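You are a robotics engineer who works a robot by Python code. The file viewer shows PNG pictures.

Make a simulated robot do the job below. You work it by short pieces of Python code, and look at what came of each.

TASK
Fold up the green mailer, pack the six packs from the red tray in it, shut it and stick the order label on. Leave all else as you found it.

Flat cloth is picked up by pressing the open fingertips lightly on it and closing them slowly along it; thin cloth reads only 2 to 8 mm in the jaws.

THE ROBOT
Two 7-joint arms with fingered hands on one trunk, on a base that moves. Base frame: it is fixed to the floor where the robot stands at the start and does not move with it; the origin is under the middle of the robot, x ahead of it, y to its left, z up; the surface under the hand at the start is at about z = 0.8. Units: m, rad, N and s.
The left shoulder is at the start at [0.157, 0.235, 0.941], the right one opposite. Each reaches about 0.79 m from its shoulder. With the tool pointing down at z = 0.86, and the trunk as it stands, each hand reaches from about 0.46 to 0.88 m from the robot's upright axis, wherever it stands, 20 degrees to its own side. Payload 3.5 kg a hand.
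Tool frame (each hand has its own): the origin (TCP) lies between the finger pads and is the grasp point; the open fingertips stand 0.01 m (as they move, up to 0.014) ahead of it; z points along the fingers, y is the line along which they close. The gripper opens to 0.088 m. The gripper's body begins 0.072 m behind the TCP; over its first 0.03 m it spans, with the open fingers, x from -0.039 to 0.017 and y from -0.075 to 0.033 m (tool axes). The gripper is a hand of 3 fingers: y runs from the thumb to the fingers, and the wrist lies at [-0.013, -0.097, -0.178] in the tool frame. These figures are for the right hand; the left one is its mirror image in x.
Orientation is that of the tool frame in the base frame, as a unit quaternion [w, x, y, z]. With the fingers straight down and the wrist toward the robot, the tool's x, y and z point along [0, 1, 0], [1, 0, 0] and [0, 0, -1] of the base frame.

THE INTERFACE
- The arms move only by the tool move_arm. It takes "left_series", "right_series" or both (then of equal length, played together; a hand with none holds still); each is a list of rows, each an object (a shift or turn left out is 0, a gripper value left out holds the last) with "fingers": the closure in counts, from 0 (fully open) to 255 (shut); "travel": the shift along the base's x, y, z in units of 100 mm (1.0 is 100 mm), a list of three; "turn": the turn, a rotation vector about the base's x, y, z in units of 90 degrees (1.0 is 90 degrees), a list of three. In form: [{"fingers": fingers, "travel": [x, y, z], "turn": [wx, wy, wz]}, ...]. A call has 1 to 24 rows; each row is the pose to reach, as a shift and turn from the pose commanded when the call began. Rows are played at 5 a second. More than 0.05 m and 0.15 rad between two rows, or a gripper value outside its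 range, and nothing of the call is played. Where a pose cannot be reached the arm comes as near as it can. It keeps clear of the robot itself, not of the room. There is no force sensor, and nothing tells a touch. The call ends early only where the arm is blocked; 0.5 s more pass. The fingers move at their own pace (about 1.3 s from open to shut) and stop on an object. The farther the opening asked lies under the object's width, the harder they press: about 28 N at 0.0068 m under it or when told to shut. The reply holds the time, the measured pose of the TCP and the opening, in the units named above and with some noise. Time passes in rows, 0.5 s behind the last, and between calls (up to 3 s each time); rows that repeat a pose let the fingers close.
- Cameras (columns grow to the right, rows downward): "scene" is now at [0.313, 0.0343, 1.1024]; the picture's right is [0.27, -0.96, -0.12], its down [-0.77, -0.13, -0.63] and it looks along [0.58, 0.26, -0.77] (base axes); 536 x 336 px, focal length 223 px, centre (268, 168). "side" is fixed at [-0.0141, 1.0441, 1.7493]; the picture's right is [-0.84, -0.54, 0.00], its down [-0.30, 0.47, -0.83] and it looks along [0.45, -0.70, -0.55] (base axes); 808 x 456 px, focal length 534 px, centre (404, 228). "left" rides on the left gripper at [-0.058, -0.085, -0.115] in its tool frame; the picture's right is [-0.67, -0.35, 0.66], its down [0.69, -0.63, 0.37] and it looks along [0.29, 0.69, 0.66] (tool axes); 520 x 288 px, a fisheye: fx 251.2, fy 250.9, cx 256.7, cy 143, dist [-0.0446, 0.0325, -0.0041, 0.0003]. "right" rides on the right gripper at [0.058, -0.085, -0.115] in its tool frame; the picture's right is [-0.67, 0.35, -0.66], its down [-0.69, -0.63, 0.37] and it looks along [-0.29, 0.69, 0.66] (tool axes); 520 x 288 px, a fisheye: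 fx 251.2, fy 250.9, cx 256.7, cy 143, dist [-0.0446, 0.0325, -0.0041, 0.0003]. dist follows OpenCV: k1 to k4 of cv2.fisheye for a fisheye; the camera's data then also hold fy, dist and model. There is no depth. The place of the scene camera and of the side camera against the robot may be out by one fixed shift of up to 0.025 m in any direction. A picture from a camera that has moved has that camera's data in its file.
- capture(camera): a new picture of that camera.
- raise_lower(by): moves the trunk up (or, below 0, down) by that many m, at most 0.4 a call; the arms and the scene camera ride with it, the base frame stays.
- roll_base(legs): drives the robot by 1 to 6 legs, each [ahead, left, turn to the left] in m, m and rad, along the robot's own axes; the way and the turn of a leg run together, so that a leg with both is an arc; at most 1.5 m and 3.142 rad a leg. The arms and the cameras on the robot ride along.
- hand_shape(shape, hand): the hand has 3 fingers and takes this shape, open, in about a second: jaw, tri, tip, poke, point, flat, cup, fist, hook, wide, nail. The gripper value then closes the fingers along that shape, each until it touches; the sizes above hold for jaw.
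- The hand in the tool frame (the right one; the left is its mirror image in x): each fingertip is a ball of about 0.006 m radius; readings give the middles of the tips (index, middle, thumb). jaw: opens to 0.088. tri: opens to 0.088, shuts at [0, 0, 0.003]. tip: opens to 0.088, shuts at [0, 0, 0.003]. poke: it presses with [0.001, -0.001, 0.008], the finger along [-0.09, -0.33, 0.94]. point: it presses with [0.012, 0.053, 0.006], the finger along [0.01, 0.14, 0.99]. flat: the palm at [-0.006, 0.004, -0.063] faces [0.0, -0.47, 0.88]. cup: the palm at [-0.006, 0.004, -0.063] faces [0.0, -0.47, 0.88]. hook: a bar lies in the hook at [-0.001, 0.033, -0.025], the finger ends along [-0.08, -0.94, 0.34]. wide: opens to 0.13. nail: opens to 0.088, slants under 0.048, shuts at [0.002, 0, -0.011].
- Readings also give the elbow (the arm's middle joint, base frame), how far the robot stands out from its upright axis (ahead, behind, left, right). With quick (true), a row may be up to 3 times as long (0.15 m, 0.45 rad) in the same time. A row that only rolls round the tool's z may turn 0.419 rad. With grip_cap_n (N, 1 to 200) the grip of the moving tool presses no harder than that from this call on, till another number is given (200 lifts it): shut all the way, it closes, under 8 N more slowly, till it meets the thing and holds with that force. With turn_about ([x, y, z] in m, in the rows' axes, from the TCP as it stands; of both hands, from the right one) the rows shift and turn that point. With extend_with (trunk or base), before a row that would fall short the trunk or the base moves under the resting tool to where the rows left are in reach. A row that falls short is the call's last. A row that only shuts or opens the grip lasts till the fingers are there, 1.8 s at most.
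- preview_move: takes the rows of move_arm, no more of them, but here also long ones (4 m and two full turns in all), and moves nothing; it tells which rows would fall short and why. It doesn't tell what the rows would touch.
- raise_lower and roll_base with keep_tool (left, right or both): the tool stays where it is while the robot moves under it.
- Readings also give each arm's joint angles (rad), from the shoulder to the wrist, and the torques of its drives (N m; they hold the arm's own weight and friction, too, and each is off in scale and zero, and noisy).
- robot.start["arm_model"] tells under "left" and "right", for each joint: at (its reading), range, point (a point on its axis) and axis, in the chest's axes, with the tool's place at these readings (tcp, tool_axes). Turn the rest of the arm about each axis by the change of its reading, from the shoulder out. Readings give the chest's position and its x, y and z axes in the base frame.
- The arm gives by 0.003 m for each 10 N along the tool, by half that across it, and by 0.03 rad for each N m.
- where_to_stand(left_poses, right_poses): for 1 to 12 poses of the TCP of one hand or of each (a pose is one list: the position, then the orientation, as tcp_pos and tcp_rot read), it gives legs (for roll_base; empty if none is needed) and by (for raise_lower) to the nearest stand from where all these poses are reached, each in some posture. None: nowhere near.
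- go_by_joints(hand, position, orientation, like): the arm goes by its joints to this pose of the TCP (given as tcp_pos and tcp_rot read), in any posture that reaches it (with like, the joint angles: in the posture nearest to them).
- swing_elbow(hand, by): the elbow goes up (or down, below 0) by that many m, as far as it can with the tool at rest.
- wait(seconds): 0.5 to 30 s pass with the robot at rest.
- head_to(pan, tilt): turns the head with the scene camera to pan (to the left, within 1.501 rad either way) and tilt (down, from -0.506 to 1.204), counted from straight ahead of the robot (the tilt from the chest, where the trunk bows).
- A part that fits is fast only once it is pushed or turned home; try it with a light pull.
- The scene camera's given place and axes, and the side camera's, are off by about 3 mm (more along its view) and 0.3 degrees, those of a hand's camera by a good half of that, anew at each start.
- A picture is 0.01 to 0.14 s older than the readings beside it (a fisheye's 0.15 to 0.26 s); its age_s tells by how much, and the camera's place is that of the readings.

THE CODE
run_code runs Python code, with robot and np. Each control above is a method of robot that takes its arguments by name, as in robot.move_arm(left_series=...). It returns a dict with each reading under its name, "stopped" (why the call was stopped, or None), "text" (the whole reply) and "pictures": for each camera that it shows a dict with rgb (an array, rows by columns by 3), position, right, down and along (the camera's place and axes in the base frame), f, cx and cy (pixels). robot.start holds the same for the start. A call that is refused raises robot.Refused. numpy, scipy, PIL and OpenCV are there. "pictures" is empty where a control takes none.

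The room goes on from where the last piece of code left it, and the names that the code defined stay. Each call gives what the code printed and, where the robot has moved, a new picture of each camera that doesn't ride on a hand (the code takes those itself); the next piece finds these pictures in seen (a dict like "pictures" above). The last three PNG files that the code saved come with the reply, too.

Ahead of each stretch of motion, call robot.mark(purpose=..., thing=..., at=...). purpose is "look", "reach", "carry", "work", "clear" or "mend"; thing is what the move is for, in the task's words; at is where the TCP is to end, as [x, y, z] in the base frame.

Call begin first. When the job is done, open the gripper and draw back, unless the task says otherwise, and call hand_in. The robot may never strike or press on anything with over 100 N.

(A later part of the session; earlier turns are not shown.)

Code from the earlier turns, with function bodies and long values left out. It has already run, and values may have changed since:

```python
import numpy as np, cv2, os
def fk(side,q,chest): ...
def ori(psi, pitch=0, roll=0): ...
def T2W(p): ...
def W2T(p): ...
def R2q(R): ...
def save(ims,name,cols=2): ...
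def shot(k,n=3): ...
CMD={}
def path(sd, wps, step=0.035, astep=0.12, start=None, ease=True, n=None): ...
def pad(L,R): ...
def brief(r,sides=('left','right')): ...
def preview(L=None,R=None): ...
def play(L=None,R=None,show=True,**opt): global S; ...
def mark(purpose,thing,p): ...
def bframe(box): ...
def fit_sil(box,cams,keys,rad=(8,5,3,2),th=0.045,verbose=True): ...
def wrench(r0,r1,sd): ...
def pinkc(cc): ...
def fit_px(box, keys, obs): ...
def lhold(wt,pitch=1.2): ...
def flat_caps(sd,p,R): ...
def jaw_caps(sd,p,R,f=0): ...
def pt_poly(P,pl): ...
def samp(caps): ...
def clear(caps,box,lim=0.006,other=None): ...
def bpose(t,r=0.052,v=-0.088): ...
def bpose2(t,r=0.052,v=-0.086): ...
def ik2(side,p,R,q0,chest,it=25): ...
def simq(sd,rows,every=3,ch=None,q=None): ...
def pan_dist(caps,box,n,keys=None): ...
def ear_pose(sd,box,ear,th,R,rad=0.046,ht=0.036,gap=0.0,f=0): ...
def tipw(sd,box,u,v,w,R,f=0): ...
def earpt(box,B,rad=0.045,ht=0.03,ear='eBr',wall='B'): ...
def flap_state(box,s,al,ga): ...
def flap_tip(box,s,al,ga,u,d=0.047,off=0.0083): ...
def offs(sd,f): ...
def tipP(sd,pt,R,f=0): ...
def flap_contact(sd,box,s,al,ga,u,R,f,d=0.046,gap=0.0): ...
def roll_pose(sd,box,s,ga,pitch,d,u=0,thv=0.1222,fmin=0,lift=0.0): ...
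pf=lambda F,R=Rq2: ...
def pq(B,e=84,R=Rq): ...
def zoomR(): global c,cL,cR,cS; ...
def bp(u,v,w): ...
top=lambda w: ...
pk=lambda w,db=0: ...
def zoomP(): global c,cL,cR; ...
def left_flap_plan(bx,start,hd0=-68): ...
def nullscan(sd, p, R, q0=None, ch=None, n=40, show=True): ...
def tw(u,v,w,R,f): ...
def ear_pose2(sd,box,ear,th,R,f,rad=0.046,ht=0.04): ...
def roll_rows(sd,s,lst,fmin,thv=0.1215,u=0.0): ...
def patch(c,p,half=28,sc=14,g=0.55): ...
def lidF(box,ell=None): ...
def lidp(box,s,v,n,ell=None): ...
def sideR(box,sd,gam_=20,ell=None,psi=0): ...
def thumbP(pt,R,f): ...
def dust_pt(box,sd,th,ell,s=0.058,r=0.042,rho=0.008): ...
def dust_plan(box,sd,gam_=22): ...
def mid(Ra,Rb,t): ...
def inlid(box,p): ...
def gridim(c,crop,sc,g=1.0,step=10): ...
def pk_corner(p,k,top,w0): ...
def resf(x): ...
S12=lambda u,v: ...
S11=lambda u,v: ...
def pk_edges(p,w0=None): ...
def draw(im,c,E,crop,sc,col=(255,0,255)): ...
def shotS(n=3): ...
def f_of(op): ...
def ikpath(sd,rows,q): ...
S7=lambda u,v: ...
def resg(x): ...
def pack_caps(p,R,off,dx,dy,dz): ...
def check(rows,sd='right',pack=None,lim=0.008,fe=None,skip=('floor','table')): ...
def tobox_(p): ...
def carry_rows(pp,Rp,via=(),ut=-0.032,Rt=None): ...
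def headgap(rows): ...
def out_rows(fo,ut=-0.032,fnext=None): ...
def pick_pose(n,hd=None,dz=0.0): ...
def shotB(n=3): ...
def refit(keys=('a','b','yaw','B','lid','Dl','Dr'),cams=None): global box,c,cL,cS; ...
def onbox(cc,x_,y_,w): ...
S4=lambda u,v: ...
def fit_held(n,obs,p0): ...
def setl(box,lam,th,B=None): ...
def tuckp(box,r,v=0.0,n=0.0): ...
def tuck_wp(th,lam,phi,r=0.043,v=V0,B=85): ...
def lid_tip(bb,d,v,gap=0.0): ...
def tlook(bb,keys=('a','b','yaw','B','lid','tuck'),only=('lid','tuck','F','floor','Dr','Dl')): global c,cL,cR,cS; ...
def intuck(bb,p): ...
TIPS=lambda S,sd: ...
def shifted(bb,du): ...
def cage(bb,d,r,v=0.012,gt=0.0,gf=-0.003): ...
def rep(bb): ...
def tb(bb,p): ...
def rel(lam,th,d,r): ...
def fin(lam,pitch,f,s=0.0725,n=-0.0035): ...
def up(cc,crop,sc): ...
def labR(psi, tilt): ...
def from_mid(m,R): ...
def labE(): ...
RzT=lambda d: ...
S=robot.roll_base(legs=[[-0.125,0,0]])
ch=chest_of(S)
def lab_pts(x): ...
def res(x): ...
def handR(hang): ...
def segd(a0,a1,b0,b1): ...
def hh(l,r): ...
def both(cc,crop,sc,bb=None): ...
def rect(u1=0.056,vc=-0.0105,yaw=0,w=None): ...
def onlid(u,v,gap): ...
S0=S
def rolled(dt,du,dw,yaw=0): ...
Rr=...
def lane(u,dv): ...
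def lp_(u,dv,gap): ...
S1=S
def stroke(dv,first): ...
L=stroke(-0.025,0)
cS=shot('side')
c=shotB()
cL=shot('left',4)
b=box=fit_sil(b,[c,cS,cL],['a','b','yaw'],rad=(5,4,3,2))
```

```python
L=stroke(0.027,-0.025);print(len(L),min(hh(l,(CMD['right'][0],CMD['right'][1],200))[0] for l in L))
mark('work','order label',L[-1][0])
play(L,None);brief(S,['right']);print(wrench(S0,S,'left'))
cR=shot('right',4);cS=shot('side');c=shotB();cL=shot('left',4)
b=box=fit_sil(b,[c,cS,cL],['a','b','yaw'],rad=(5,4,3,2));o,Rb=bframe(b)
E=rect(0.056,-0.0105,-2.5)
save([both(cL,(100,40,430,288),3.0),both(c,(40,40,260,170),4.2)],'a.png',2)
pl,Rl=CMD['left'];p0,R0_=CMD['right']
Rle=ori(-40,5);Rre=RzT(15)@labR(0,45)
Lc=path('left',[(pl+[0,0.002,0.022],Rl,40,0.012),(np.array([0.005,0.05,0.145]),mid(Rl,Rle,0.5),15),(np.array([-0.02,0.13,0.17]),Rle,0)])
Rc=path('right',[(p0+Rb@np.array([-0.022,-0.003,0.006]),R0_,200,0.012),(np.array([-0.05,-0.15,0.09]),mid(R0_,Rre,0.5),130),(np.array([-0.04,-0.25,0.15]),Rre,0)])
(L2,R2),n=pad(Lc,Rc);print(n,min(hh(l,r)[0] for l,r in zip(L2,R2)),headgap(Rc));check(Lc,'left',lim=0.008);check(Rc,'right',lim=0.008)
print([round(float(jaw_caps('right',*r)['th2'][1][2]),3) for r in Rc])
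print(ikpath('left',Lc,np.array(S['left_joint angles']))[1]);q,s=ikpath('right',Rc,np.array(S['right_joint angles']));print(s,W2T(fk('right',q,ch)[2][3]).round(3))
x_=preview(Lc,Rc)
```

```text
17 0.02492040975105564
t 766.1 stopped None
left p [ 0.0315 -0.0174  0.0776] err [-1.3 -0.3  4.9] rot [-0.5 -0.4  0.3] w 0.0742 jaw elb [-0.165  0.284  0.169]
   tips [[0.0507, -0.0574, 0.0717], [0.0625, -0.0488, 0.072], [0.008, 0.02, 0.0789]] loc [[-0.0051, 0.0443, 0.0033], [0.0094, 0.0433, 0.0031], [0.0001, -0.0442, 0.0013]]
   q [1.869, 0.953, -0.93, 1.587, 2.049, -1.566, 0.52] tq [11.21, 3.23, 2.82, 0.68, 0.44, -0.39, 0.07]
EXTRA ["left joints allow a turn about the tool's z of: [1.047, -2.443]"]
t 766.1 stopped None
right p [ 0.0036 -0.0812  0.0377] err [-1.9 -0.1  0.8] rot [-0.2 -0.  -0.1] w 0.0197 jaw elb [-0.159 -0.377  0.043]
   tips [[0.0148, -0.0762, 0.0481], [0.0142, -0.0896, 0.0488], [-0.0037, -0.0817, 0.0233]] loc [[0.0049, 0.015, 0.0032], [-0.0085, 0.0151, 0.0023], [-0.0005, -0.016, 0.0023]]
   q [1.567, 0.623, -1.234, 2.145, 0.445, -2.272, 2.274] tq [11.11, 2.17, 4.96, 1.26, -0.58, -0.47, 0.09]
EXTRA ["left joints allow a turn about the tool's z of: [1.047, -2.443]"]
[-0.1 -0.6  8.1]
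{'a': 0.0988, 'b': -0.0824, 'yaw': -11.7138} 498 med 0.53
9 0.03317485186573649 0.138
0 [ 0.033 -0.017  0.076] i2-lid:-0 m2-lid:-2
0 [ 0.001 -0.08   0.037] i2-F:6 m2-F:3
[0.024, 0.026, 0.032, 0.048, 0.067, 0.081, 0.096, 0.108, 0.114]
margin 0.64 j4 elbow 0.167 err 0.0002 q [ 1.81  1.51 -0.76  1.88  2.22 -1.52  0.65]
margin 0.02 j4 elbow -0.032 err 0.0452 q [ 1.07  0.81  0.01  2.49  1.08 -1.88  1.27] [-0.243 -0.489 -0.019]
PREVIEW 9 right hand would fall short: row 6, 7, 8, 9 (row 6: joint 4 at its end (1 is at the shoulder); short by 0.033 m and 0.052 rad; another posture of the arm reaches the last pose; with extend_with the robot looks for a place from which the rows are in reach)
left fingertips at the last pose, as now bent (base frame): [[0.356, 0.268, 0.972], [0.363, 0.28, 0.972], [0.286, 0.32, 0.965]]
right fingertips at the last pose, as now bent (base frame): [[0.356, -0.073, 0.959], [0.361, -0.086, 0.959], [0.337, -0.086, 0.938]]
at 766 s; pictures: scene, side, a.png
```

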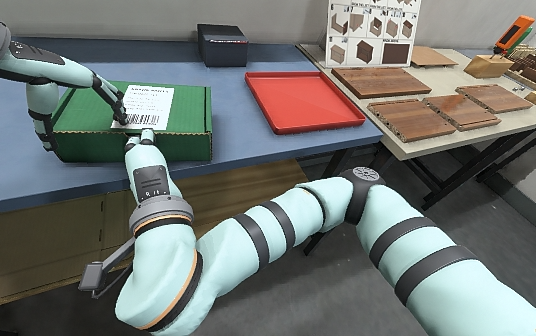

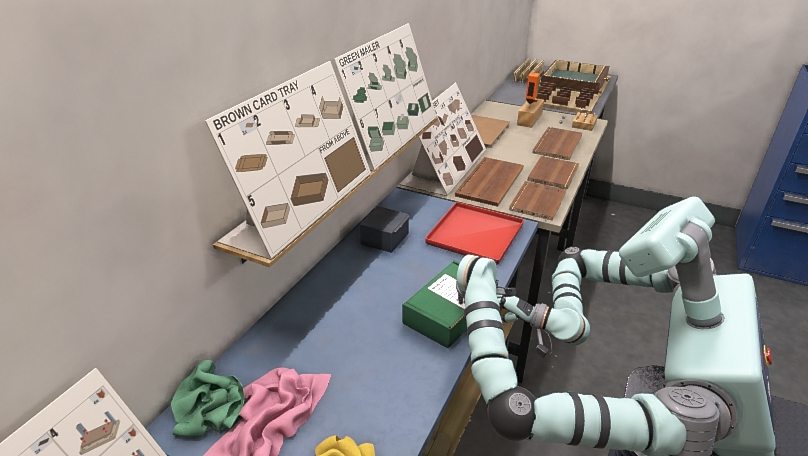

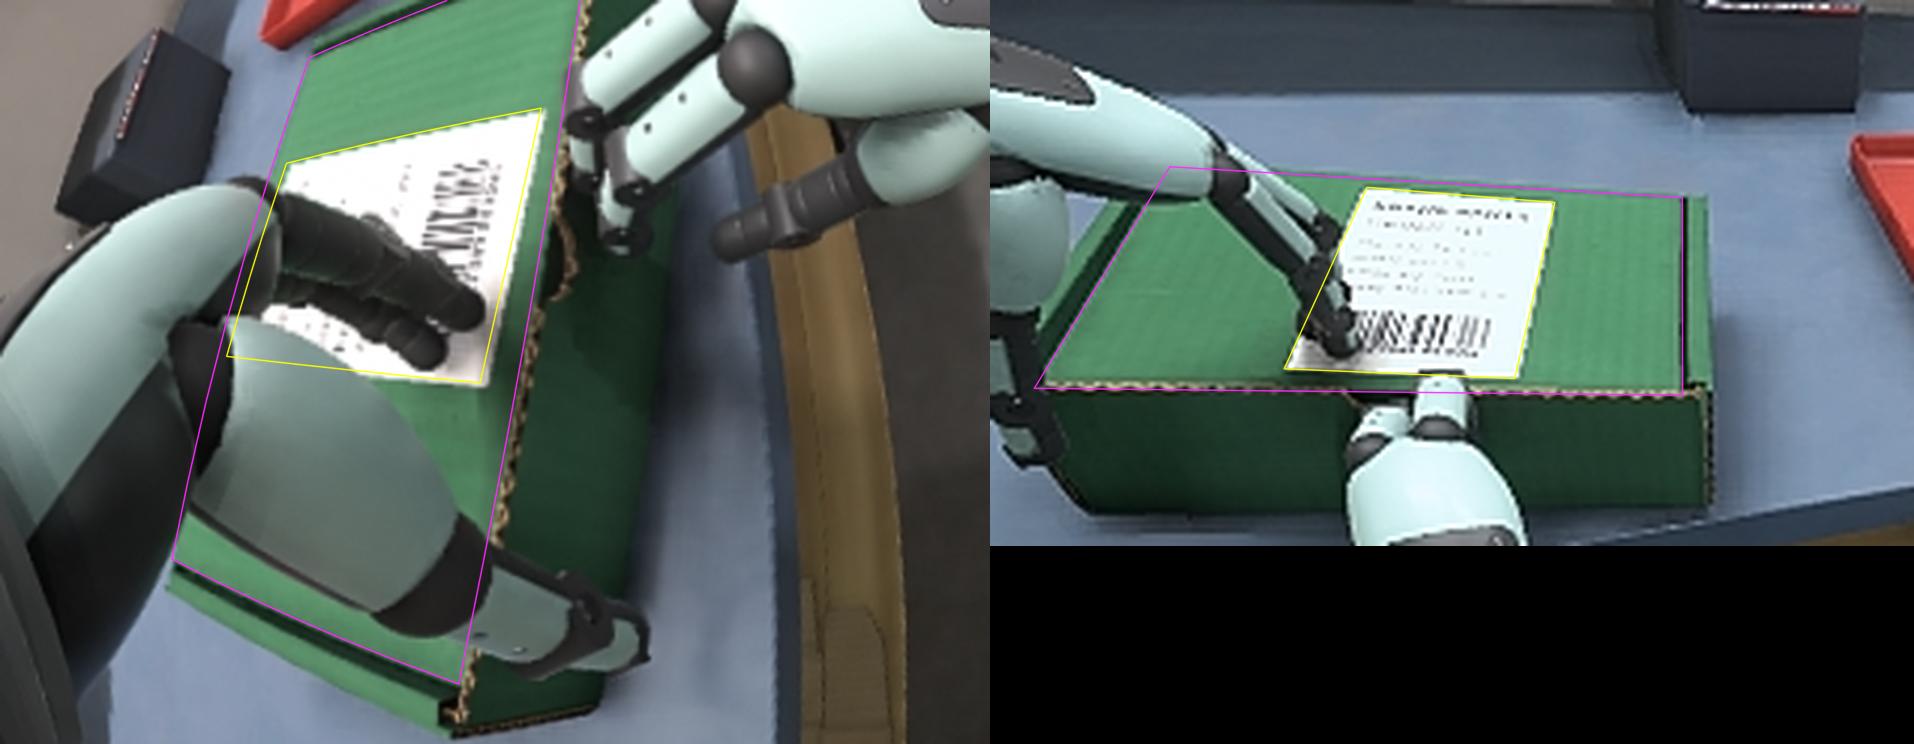

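```python
Rre=RzT(5)@labR(0,52)
Rc=path('right',[(p0+Rb@np.array([-0.018,-0.002,0.012]),R0_,200,0.012),(np.array([-0.018,-0.115,0.105]),mid(R0_,Rre,0.3),150),(np.array([0.0,-0.19,0.16]),mid(R0_,Rre,0.7),70),(np.array([0.02,-0.28,0.19]),Rre,0)])
(L2,R2),n=pad(Lc,Rc);print(n,min(hh(l,r)[0] for l,r in zip(L2,R2)),headgap(Rc));check(Rc,'right',lim=0.012)
print([round(float(jaw_caps('right',*r)['th2'][1][2]),3) for r in Rc])
q,s=ikpath('right',Rc,np.array(S['right_joint angles']));print(s,W2T(fk('right',q,ch)[2][3]).round(3))
x_=preview(Lc,Rc)
```

```text
11 0.03330022704751353 0.093
0 [ 0.001 -0.08   0.038] i2-F:7 m2-F:3 m2-tuck:8
[0.024, 0.029, 0.041, 0.07, 0.094, 0.113, 0.128, 0.14, 0.15, 0.156, 0.158]
margin 0.15 j4 elbow 0.034 err 0.0000 q [ 1.47  1.31 -0.43  2.26  1.22 -1.69  1.58] [-0.247 -0.552  0.141]
PREVIEW 11 every row is in reach
left fingertips at the last pose, as now bent (base frame): [[0.356, 0.268, 0.972], [0.363, 0.28, 0.972], [0.286, 0.32, 0.965]]
right fingertips at the last pose, as now bent (base frame): [[0.422, -0.097, 0.997], [0.424, -0.111, 0.997], [0.398, -0.107, 0.979]]
at 766 s; pictures: scene, side
```

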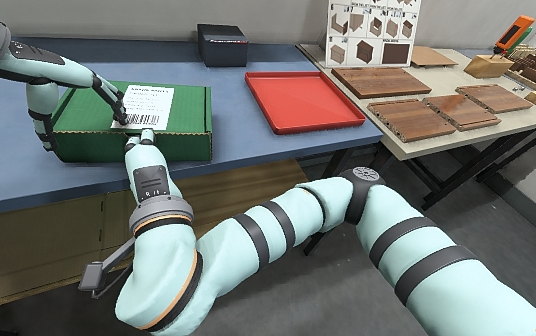

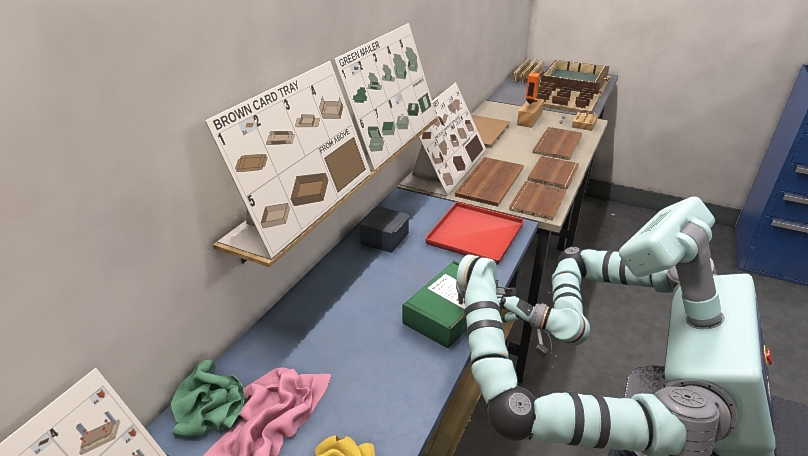

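```python
mark('clear','green mailer',Rc[-1][0])
play(Lc,Rc)
cR=shot('right',4);cS=shot('side',5);c=shotB(5);cL=shot('left',4)
save([up(c,(20,50,250,190),4.1),up(cS,(385,245,515,360),6),up(cL,(0,0,520,288),1.8),up(cR,(0,0,520,288),1.8)],'a.png',2)
s0=robot.start['pictures']['side'] if 'pictures' in robot.start else None
save([up(s0,(140,150,600,456),2.1),up(cS,(140,150,600,456),2.1)],'b.png',2)
```

```text
t 768.8 stopped None
left p [-0.0212  0.1289  0.1718] err [-1.2 -1.1  1.8] rot [-0.4 -0.2  0. ] w 0.0804 jaw elb [-0.276  0.4    0.213]
   tips [[0.0128, 0.0933, 0.1743], [0.0213, 0.1045, 0.1722], [-0.059, 0.1609, 0.1661]] loc [[-0.0054, 0.049, 0.0021], [0.0086, 0.0481, 0.0041], [0.0003, -0.0498, 0.001]]
   q [1.826, 1.511, -0.756, 1.888, 2.22, -1.525, 0.677] tq [10.27, 3.12, 4.85, -1.22, -0.06, 0.27, 0.09]
right p [ 0.0194 -0.279   0.1889] err [-0.6  1.  -1.1] rot [-0.2 -0.1 -0.2] w 0.0831 jaw elb [-0.251 -0.552  0.143]
   tips [[0.0594, -0.27, 0.2169], [0.0609, -0.2854, 0.2163], [-0.0182, -0.282, 0.1567]] loc [[0.0055, 0.0493, 0.003], [-0.01, 0.049, 0.0036], [0.0003, -0.0495, 0.0021]]
   q [1.478, 1.326, -0.415, 2.262, 1.239, -1.7, 1.578] tq [8.72, 5.07, 4.16, -1.06, -0.49, -0.13, 0.1]
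EXTRA ["left joints allow a turn about the tool's z of: [0.873, -2.094]", "right joints allow a turn about the tool's z of: [0.698, -2.967]"]
at 776 s; pictures: scene, side, a.png, b.png
```

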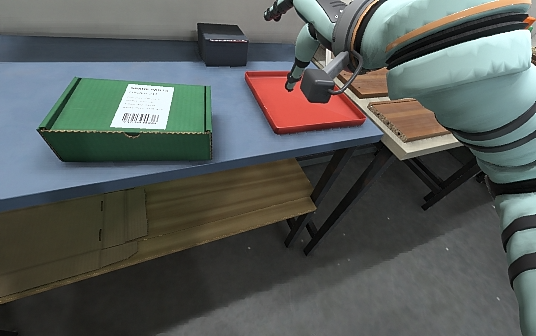

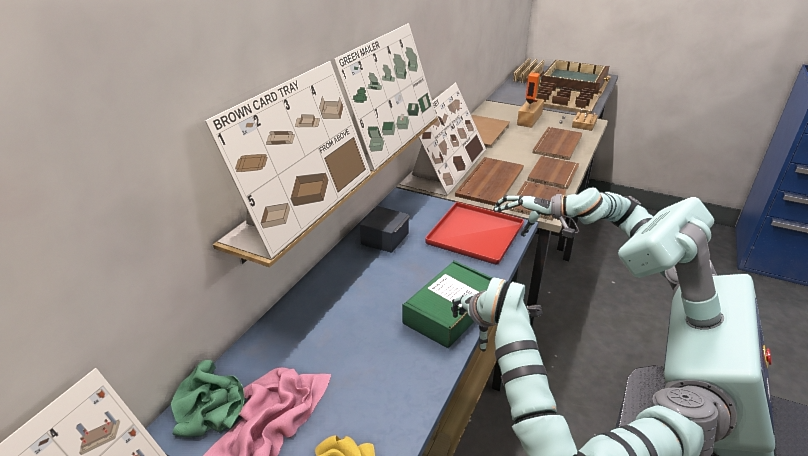

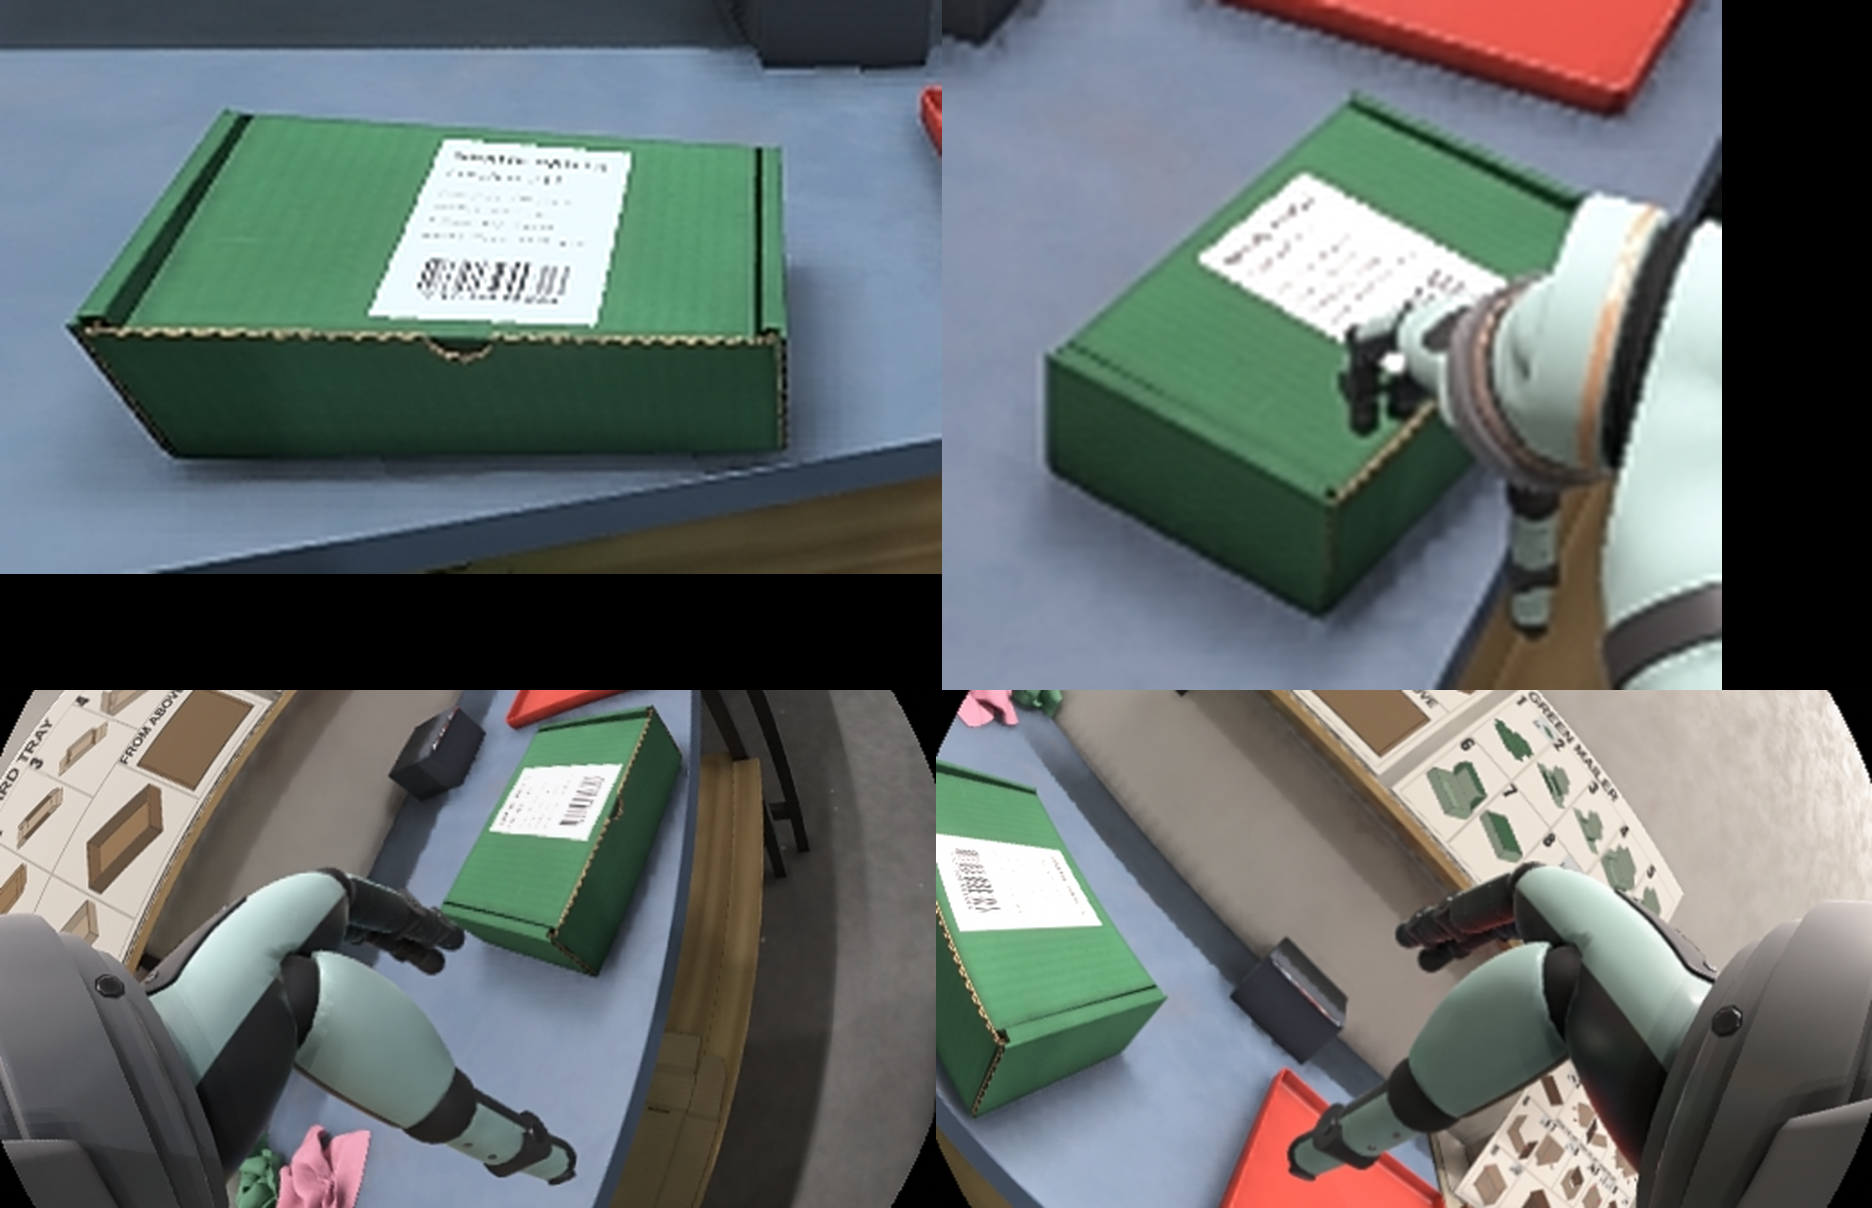

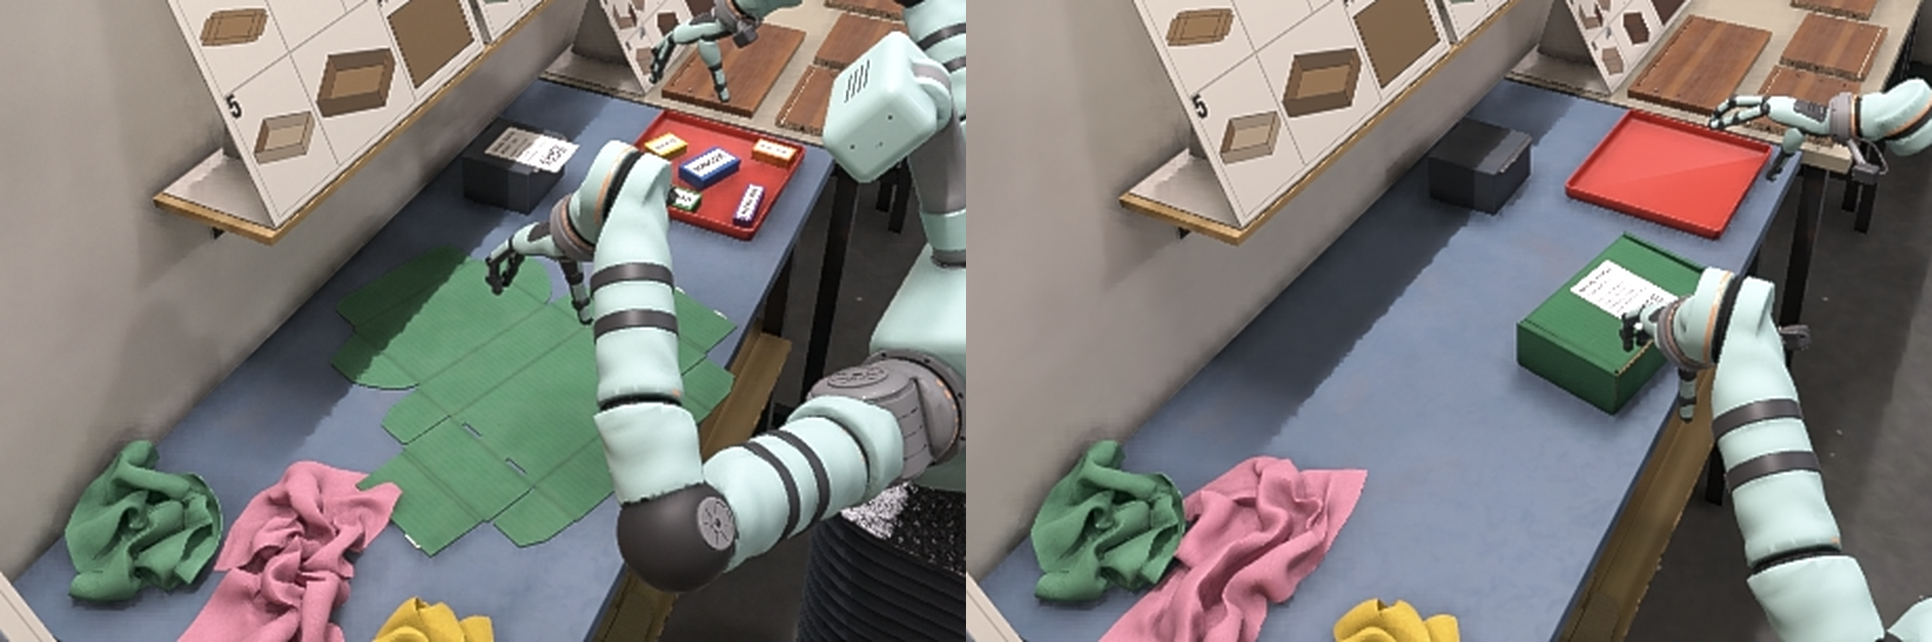

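```python
bf=fit_sil(b,[c,cS,cL,cR],['a','b','yaw'],rad=(5,4,3,2))
print('floor corners',[(W2T(T2W(bframe(bf)[0]+bframe(bf)[1]@np.array([u,v,0])))).round(3)[:2].tolist() for u in (-0.072,0.072) for v in (-0.116,0.116)])
b=box=bf;E=rect(0.056,-0.0105,-2.5)
save([both(cL,(235,0,395,170),5.5),both(cR,(0,30,150,245),4.4)],'a.png',2)
for nm,cc in (('start',s0),('now',cS)):
    try: print(nm,pinkc(cc))
    except Exception as e: print(nm,e)
```

```text
{'a': 0.0992, 'b': -0.083, 'yaw': -11.9238} 875 med 0.42
floor corners [[0.005, -0.182], [0.053, 0.045], [0.146, -0.211], [0.194, 0.016]]
start (np.float64(0.2766357647578389), np.float64(0.3818084793169439), np.int64(27172))
now (np.float64(0.2979419141374944), np.float64(0.3770023283362608), np.int64(24481))
at 776 s; pictures: a.png
```

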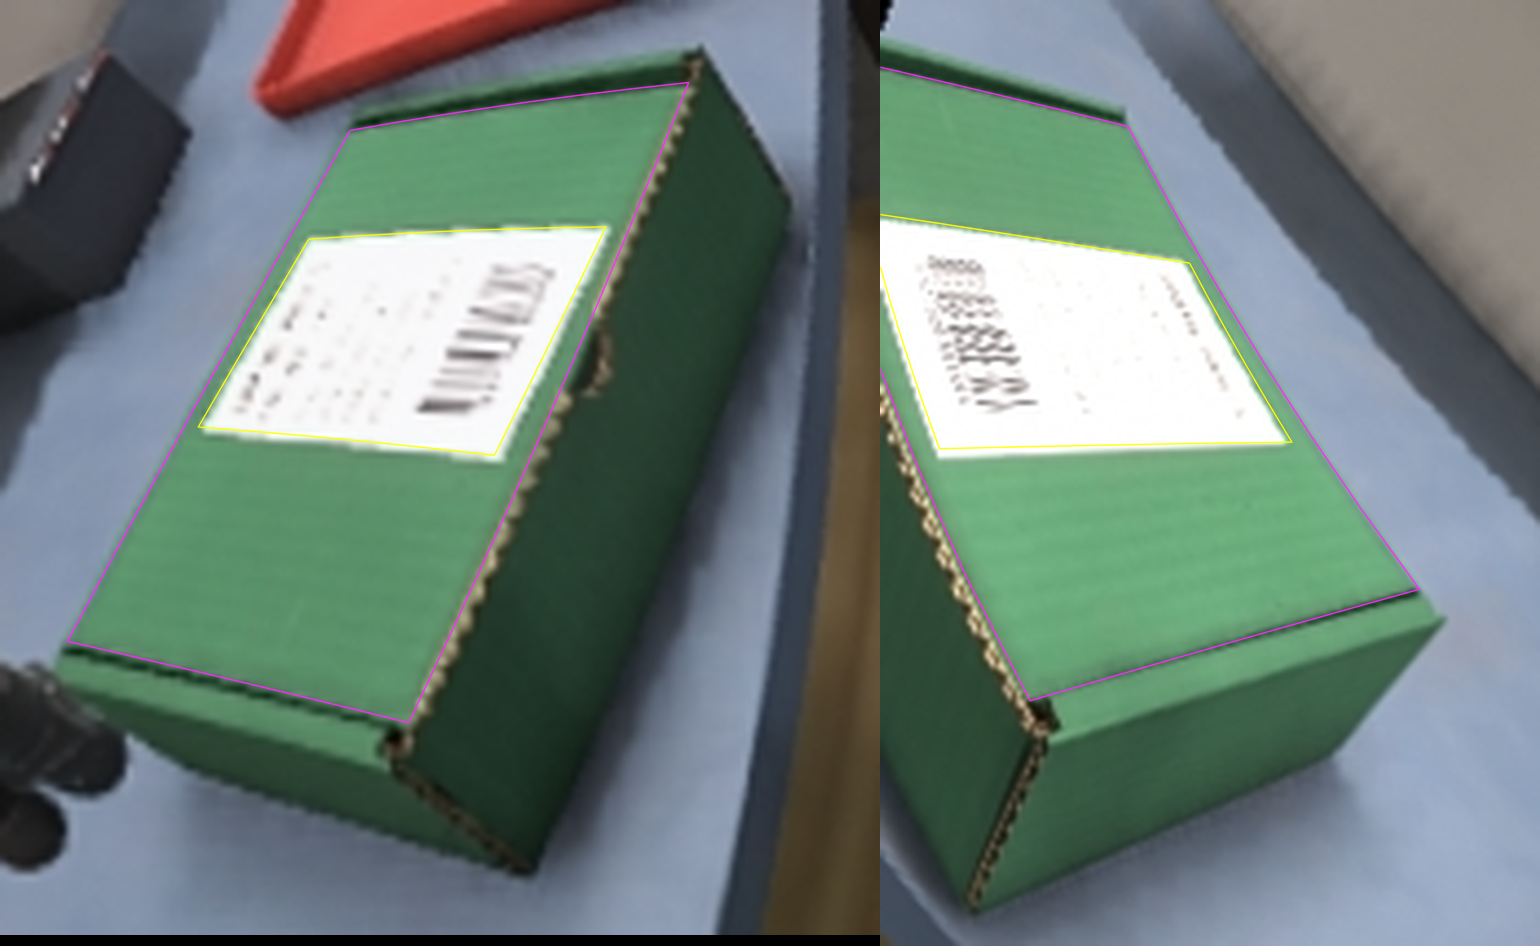

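Request:
hand_in()

```text
Handed in.
```

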